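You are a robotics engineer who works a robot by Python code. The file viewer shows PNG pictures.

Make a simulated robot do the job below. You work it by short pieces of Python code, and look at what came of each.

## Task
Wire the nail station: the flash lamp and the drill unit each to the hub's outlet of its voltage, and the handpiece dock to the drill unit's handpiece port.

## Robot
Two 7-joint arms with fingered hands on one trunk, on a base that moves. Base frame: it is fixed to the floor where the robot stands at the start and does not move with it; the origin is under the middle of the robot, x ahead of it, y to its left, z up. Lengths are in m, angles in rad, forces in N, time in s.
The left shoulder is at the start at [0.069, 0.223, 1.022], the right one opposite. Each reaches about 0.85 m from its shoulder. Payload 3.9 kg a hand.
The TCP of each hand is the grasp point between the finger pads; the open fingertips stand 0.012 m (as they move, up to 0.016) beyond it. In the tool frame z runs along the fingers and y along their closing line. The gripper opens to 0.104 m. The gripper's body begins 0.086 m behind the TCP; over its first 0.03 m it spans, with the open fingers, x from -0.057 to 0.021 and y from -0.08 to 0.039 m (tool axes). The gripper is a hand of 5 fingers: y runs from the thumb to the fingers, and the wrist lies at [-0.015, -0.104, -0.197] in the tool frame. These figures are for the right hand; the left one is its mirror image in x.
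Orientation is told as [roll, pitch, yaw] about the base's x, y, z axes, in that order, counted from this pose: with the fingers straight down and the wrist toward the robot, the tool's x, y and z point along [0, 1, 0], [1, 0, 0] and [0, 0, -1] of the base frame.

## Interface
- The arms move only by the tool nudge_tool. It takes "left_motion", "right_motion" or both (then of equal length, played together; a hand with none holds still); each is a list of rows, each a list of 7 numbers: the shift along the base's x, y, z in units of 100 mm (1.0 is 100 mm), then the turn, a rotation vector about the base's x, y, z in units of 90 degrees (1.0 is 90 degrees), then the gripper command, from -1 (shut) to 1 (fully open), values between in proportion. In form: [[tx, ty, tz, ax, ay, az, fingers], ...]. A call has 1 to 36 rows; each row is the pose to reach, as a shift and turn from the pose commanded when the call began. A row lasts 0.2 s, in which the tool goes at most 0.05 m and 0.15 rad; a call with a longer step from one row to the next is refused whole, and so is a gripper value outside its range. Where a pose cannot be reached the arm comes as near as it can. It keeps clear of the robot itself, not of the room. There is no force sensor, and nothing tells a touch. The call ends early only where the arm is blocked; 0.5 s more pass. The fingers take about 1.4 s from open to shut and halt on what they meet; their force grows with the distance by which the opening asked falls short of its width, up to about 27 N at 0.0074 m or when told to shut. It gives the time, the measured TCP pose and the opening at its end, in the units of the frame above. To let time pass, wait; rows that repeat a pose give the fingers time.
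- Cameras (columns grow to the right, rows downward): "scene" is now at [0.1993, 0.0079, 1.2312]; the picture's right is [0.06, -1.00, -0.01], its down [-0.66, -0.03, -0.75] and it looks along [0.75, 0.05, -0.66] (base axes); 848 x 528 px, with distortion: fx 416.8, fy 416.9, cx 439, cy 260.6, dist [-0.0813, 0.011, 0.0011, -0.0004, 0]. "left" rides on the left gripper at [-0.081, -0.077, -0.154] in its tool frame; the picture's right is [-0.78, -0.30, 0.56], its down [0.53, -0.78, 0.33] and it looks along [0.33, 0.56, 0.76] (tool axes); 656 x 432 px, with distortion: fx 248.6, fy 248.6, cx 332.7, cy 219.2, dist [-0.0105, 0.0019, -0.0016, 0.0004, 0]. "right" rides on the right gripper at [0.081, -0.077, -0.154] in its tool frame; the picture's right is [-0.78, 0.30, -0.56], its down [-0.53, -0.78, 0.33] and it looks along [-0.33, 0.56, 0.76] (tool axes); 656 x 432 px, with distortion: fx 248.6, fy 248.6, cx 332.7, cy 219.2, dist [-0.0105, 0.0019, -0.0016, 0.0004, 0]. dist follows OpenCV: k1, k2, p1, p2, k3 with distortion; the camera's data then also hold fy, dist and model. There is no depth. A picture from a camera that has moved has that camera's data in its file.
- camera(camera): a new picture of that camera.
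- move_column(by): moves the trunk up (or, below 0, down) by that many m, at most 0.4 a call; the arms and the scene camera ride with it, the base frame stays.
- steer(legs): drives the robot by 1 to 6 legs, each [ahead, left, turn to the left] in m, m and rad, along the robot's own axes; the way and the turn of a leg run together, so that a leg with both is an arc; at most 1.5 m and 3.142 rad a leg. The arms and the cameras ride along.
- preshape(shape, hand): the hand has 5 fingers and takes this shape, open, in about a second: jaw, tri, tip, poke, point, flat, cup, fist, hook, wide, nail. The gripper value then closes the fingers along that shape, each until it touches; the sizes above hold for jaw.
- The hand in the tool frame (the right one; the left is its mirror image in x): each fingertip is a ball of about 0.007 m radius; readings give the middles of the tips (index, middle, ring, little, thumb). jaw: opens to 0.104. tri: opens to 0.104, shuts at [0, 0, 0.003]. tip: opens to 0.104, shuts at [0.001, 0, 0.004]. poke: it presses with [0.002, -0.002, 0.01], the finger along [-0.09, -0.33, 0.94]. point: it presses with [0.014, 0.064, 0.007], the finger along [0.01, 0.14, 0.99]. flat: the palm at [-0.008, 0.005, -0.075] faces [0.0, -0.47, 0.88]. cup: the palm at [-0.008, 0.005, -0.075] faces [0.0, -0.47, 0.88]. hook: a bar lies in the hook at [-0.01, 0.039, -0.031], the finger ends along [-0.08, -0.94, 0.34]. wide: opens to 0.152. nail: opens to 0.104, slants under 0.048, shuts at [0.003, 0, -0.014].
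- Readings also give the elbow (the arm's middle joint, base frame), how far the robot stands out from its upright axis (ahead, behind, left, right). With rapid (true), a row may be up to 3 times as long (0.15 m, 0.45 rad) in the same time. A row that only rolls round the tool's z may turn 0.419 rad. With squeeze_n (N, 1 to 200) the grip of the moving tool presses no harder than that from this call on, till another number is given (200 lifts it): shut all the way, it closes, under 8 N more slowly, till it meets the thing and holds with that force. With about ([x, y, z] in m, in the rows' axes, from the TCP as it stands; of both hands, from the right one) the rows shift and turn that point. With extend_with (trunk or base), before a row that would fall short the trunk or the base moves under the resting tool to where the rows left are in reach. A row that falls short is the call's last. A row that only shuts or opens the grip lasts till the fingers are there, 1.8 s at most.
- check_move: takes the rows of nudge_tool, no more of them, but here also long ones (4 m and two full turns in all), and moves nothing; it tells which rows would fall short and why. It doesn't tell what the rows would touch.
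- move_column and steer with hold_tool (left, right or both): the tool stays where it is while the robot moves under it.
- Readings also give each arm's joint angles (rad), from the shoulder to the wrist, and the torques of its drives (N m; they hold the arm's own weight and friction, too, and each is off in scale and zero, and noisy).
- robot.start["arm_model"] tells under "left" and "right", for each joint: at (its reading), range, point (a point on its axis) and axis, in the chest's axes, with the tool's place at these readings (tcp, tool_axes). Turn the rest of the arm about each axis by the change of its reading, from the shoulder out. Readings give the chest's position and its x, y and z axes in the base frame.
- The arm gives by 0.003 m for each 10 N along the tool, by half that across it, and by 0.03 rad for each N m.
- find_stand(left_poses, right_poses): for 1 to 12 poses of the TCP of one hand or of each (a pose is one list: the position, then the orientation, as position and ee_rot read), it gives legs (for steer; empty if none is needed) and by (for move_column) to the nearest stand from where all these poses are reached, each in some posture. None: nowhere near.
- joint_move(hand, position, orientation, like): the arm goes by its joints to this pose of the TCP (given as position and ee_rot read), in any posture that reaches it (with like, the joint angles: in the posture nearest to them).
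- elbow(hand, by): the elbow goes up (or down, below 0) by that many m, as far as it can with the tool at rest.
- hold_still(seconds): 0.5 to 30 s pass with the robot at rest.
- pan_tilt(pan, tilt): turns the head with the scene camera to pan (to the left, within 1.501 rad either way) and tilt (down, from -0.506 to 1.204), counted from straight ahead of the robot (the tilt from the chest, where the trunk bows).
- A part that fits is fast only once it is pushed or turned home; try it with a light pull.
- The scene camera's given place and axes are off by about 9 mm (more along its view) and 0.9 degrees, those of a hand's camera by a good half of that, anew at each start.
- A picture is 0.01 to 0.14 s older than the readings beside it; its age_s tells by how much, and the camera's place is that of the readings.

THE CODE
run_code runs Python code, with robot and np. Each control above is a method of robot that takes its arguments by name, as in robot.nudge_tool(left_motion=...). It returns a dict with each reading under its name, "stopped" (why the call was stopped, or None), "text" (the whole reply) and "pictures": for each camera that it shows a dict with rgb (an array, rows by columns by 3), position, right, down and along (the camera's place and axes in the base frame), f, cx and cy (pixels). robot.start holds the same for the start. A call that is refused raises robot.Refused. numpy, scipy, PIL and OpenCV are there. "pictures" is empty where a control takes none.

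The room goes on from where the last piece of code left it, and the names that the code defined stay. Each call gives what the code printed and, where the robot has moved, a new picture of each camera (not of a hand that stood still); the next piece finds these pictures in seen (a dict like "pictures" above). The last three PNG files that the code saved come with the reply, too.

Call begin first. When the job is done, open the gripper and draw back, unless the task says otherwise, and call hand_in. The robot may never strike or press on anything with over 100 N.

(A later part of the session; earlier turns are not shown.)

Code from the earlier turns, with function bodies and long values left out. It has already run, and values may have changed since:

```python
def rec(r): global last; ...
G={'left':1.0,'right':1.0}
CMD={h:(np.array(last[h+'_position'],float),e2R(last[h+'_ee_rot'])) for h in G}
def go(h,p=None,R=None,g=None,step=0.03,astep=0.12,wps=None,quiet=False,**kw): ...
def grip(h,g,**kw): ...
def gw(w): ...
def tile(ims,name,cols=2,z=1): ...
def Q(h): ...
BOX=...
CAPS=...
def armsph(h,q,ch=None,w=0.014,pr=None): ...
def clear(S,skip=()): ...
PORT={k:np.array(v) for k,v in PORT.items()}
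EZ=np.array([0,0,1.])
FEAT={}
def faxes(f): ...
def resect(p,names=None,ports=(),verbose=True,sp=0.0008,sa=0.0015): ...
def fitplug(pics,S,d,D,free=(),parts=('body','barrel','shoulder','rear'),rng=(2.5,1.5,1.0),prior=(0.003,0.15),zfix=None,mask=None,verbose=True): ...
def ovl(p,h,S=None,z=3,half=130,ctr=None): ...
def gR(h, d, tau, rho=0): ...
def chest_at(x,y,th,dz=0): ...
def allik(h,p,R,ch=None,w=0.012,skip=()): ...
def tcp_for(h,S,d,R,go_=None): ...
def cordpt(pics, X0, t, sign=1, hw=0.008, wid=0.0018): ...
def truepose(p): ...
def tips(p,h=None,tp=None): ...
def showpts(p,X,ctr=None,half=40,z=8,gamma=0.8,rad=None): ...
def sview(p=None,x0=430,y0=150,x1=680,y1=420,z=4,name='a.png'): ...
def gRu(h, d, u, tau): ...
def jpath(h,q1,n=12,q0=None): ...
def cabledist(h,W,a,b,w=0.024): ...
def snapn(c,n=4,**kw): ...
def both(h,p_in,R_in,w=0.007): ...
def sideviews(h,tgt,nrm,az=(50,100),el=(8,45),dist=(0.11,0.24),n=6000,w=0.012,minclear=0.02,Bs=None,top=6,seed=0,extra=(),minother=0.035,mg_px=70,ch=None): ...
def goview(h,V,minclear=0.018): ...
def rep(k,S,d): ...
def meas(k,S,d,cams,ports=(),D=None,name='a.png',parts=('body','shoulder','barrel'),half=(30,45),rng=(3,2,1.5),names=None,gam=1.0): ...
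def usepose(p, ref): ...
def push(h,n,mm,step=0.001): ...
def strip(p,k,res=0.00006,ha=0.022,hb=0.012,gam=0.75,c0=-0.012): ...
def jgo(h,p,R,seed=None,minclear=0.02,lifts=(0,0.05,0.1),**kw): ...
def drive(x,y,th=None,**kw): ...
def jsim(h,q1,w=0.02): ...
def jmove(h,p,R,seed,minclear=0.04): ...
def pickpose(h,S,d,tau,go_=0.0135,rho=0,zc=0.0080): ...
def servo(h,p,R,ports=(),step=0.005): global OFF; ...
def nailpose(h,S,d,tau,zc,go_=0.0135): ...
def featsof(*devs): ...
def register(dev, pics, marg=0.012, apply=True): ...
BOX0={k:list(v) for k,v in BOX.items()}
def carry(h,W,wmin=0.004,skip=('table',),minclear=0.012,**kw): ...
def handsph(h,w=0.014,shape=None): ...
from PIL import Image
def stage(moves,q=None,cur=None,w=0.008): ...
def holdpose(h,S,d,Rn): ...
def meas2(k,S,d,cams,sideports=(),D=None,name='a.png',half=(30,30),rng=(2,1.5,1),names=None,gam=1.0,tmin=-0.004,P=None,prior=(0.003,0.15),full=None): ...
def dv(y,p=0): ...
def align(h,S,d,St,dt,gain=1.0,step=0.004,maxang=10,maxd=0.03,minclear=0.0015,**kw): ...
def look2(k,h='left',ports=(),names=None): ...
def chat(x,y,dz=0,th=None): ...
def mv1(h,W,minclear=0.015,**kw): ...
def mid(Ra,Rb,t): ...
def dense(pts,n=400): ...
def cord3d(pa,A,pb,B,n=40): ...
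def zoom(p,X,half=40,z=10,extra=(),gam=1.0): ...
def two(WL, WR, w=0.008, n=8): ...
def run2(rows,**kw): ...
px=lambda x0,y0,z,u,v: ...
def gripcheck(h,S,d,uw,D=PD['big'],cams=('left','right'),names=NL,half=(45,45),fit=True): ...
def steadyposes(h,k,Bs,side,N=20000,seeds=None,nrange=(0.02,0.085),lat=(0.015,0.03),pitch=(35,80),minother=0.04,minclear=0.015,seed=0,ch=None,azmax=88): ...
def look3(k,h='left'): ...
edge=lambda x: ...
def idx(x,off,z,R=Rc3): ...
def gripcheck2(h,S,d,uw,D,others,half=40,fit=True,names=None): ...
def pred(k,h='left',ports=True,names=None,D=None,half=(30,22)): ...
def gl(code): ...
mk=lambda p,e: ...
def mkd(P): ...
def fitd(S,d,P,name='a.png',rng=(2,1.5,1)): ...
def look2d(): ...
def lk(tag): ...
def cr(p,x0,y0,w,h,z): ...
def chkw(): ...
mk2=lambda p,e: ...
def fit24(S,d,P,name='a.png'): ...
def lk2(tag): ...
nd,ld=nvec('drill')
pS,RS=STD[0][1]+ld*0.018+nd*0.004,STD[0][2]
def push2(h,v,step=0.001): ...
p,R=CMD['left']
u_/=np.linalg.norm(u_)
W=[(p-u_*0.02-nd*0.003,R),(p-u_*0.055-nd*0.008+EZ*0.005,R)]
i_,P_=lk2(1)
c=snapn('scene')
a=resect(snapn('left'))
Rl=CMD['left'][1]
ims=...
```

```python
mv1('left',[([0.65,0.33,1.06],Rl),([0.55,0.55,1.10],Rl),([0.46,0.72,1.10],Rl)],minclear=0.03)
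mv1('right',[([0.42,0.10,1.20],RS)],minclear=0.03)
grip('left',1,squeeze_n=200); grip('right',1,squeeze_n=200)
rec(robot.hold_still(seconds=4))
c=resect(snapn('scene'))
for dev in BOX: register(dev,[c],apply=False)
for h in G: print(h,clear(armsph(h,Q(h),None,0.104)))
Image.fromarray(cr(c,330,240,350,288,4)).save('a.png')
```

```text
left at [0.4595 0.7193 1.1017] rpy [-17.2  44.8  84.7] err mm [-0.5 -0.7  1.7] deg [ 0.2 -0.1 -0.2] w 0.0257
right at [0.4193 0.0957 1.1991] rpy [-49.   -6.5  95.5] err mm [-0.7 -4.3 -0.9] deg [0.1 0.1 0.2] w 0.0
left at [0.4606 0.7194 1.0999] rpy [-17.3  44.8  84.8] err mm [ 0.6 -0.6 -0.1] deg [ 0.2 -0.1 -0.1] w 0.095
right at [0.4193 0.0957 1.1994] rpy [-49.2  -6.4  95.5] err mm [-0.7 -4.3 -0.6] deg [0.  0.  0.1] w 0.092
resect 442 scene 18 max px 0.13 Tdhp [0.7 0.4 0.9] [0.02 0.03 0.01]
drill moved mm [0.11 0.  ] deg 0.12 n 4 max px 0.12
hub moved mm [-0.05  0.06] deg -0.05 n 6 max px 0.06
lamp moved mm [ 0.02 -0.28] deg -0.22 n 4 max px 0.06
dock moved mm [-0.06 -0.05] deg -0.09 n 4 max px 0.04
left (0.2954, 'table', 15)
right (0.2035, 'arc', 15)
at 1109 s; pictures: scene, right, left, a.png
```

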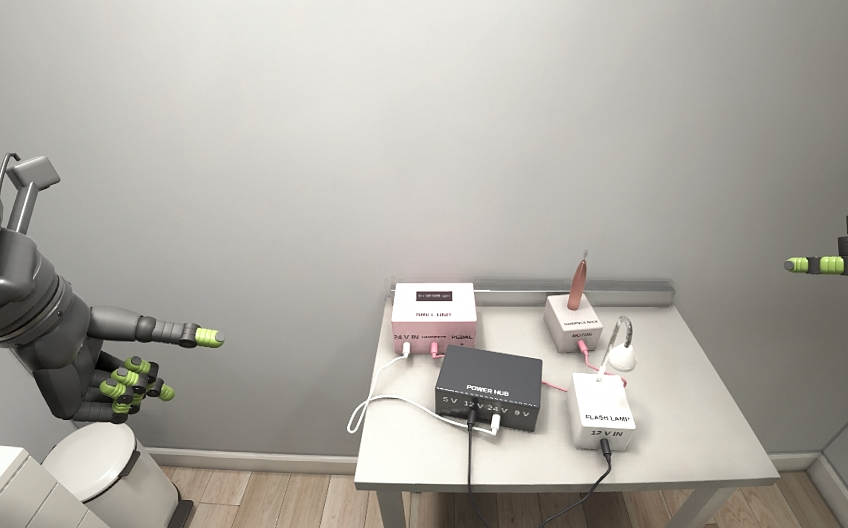

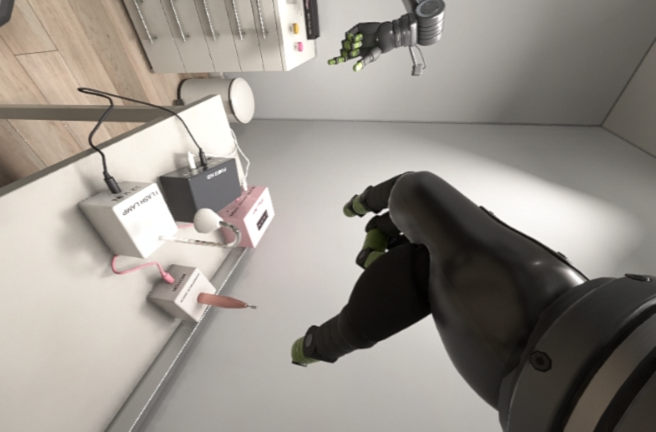

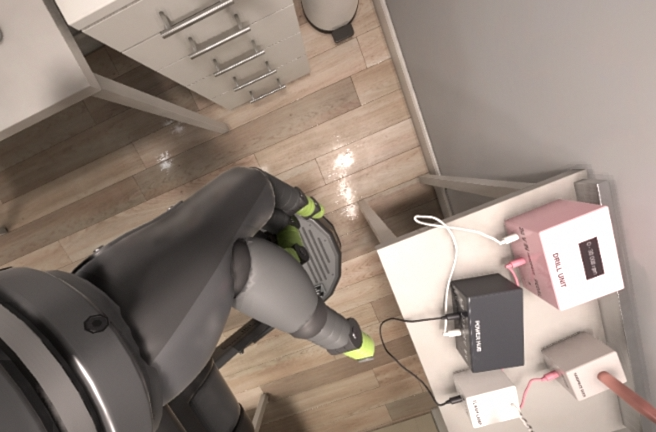

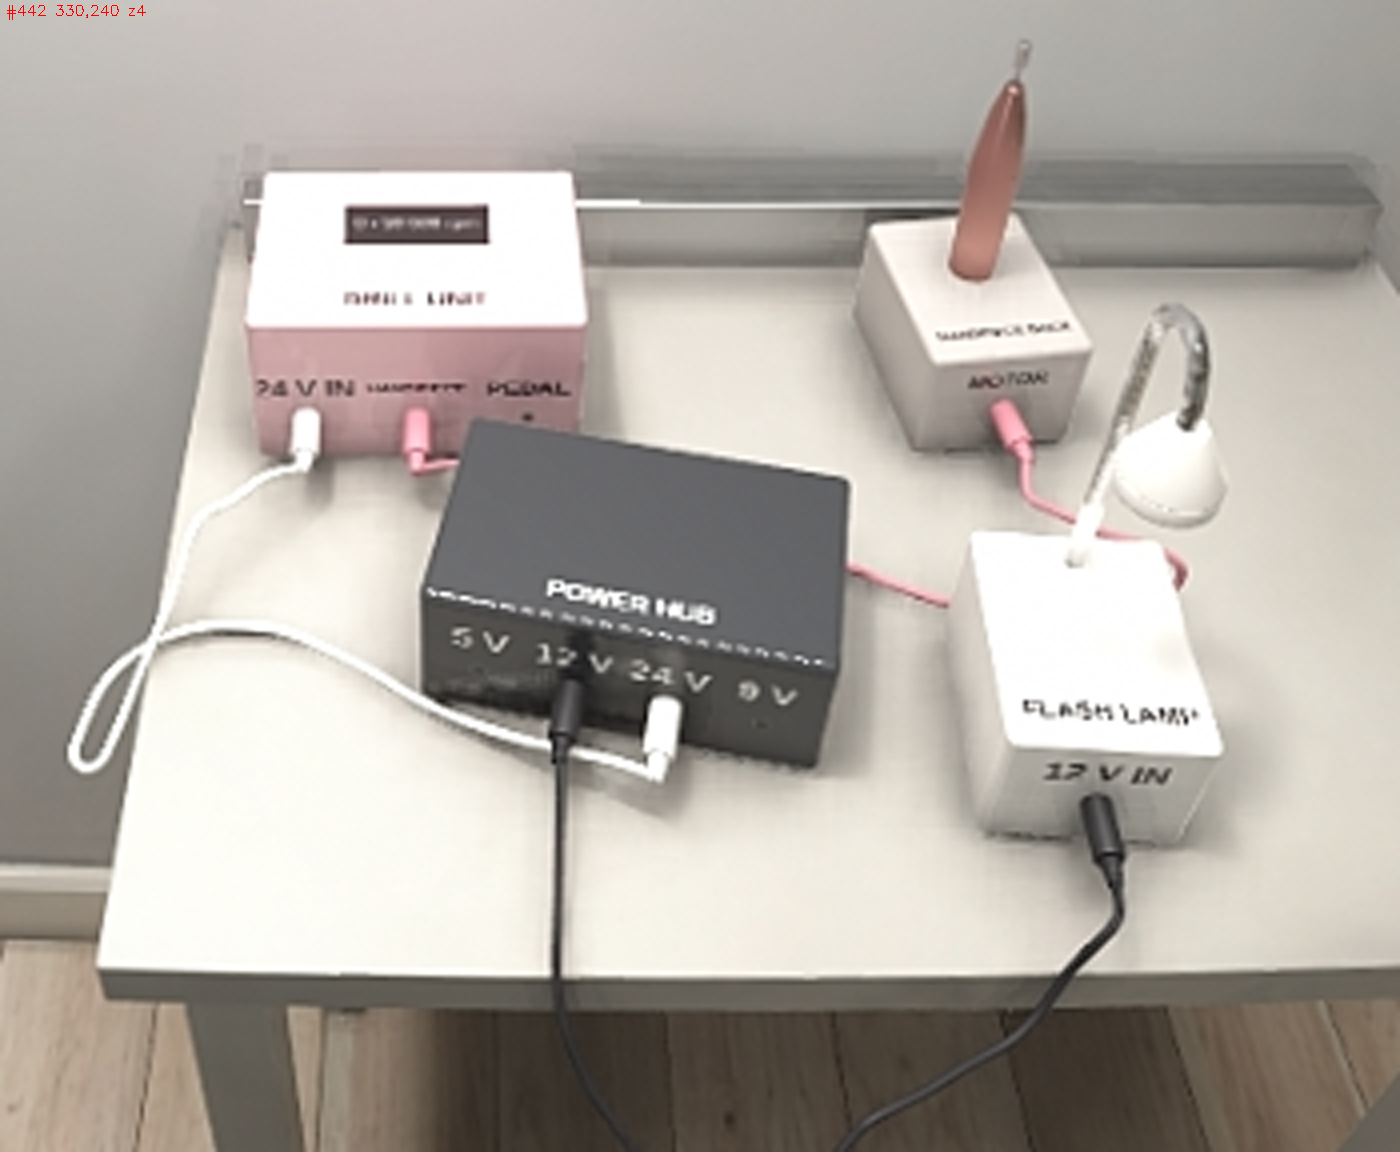

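Request:
hand_in()

```text
Handed in.
```

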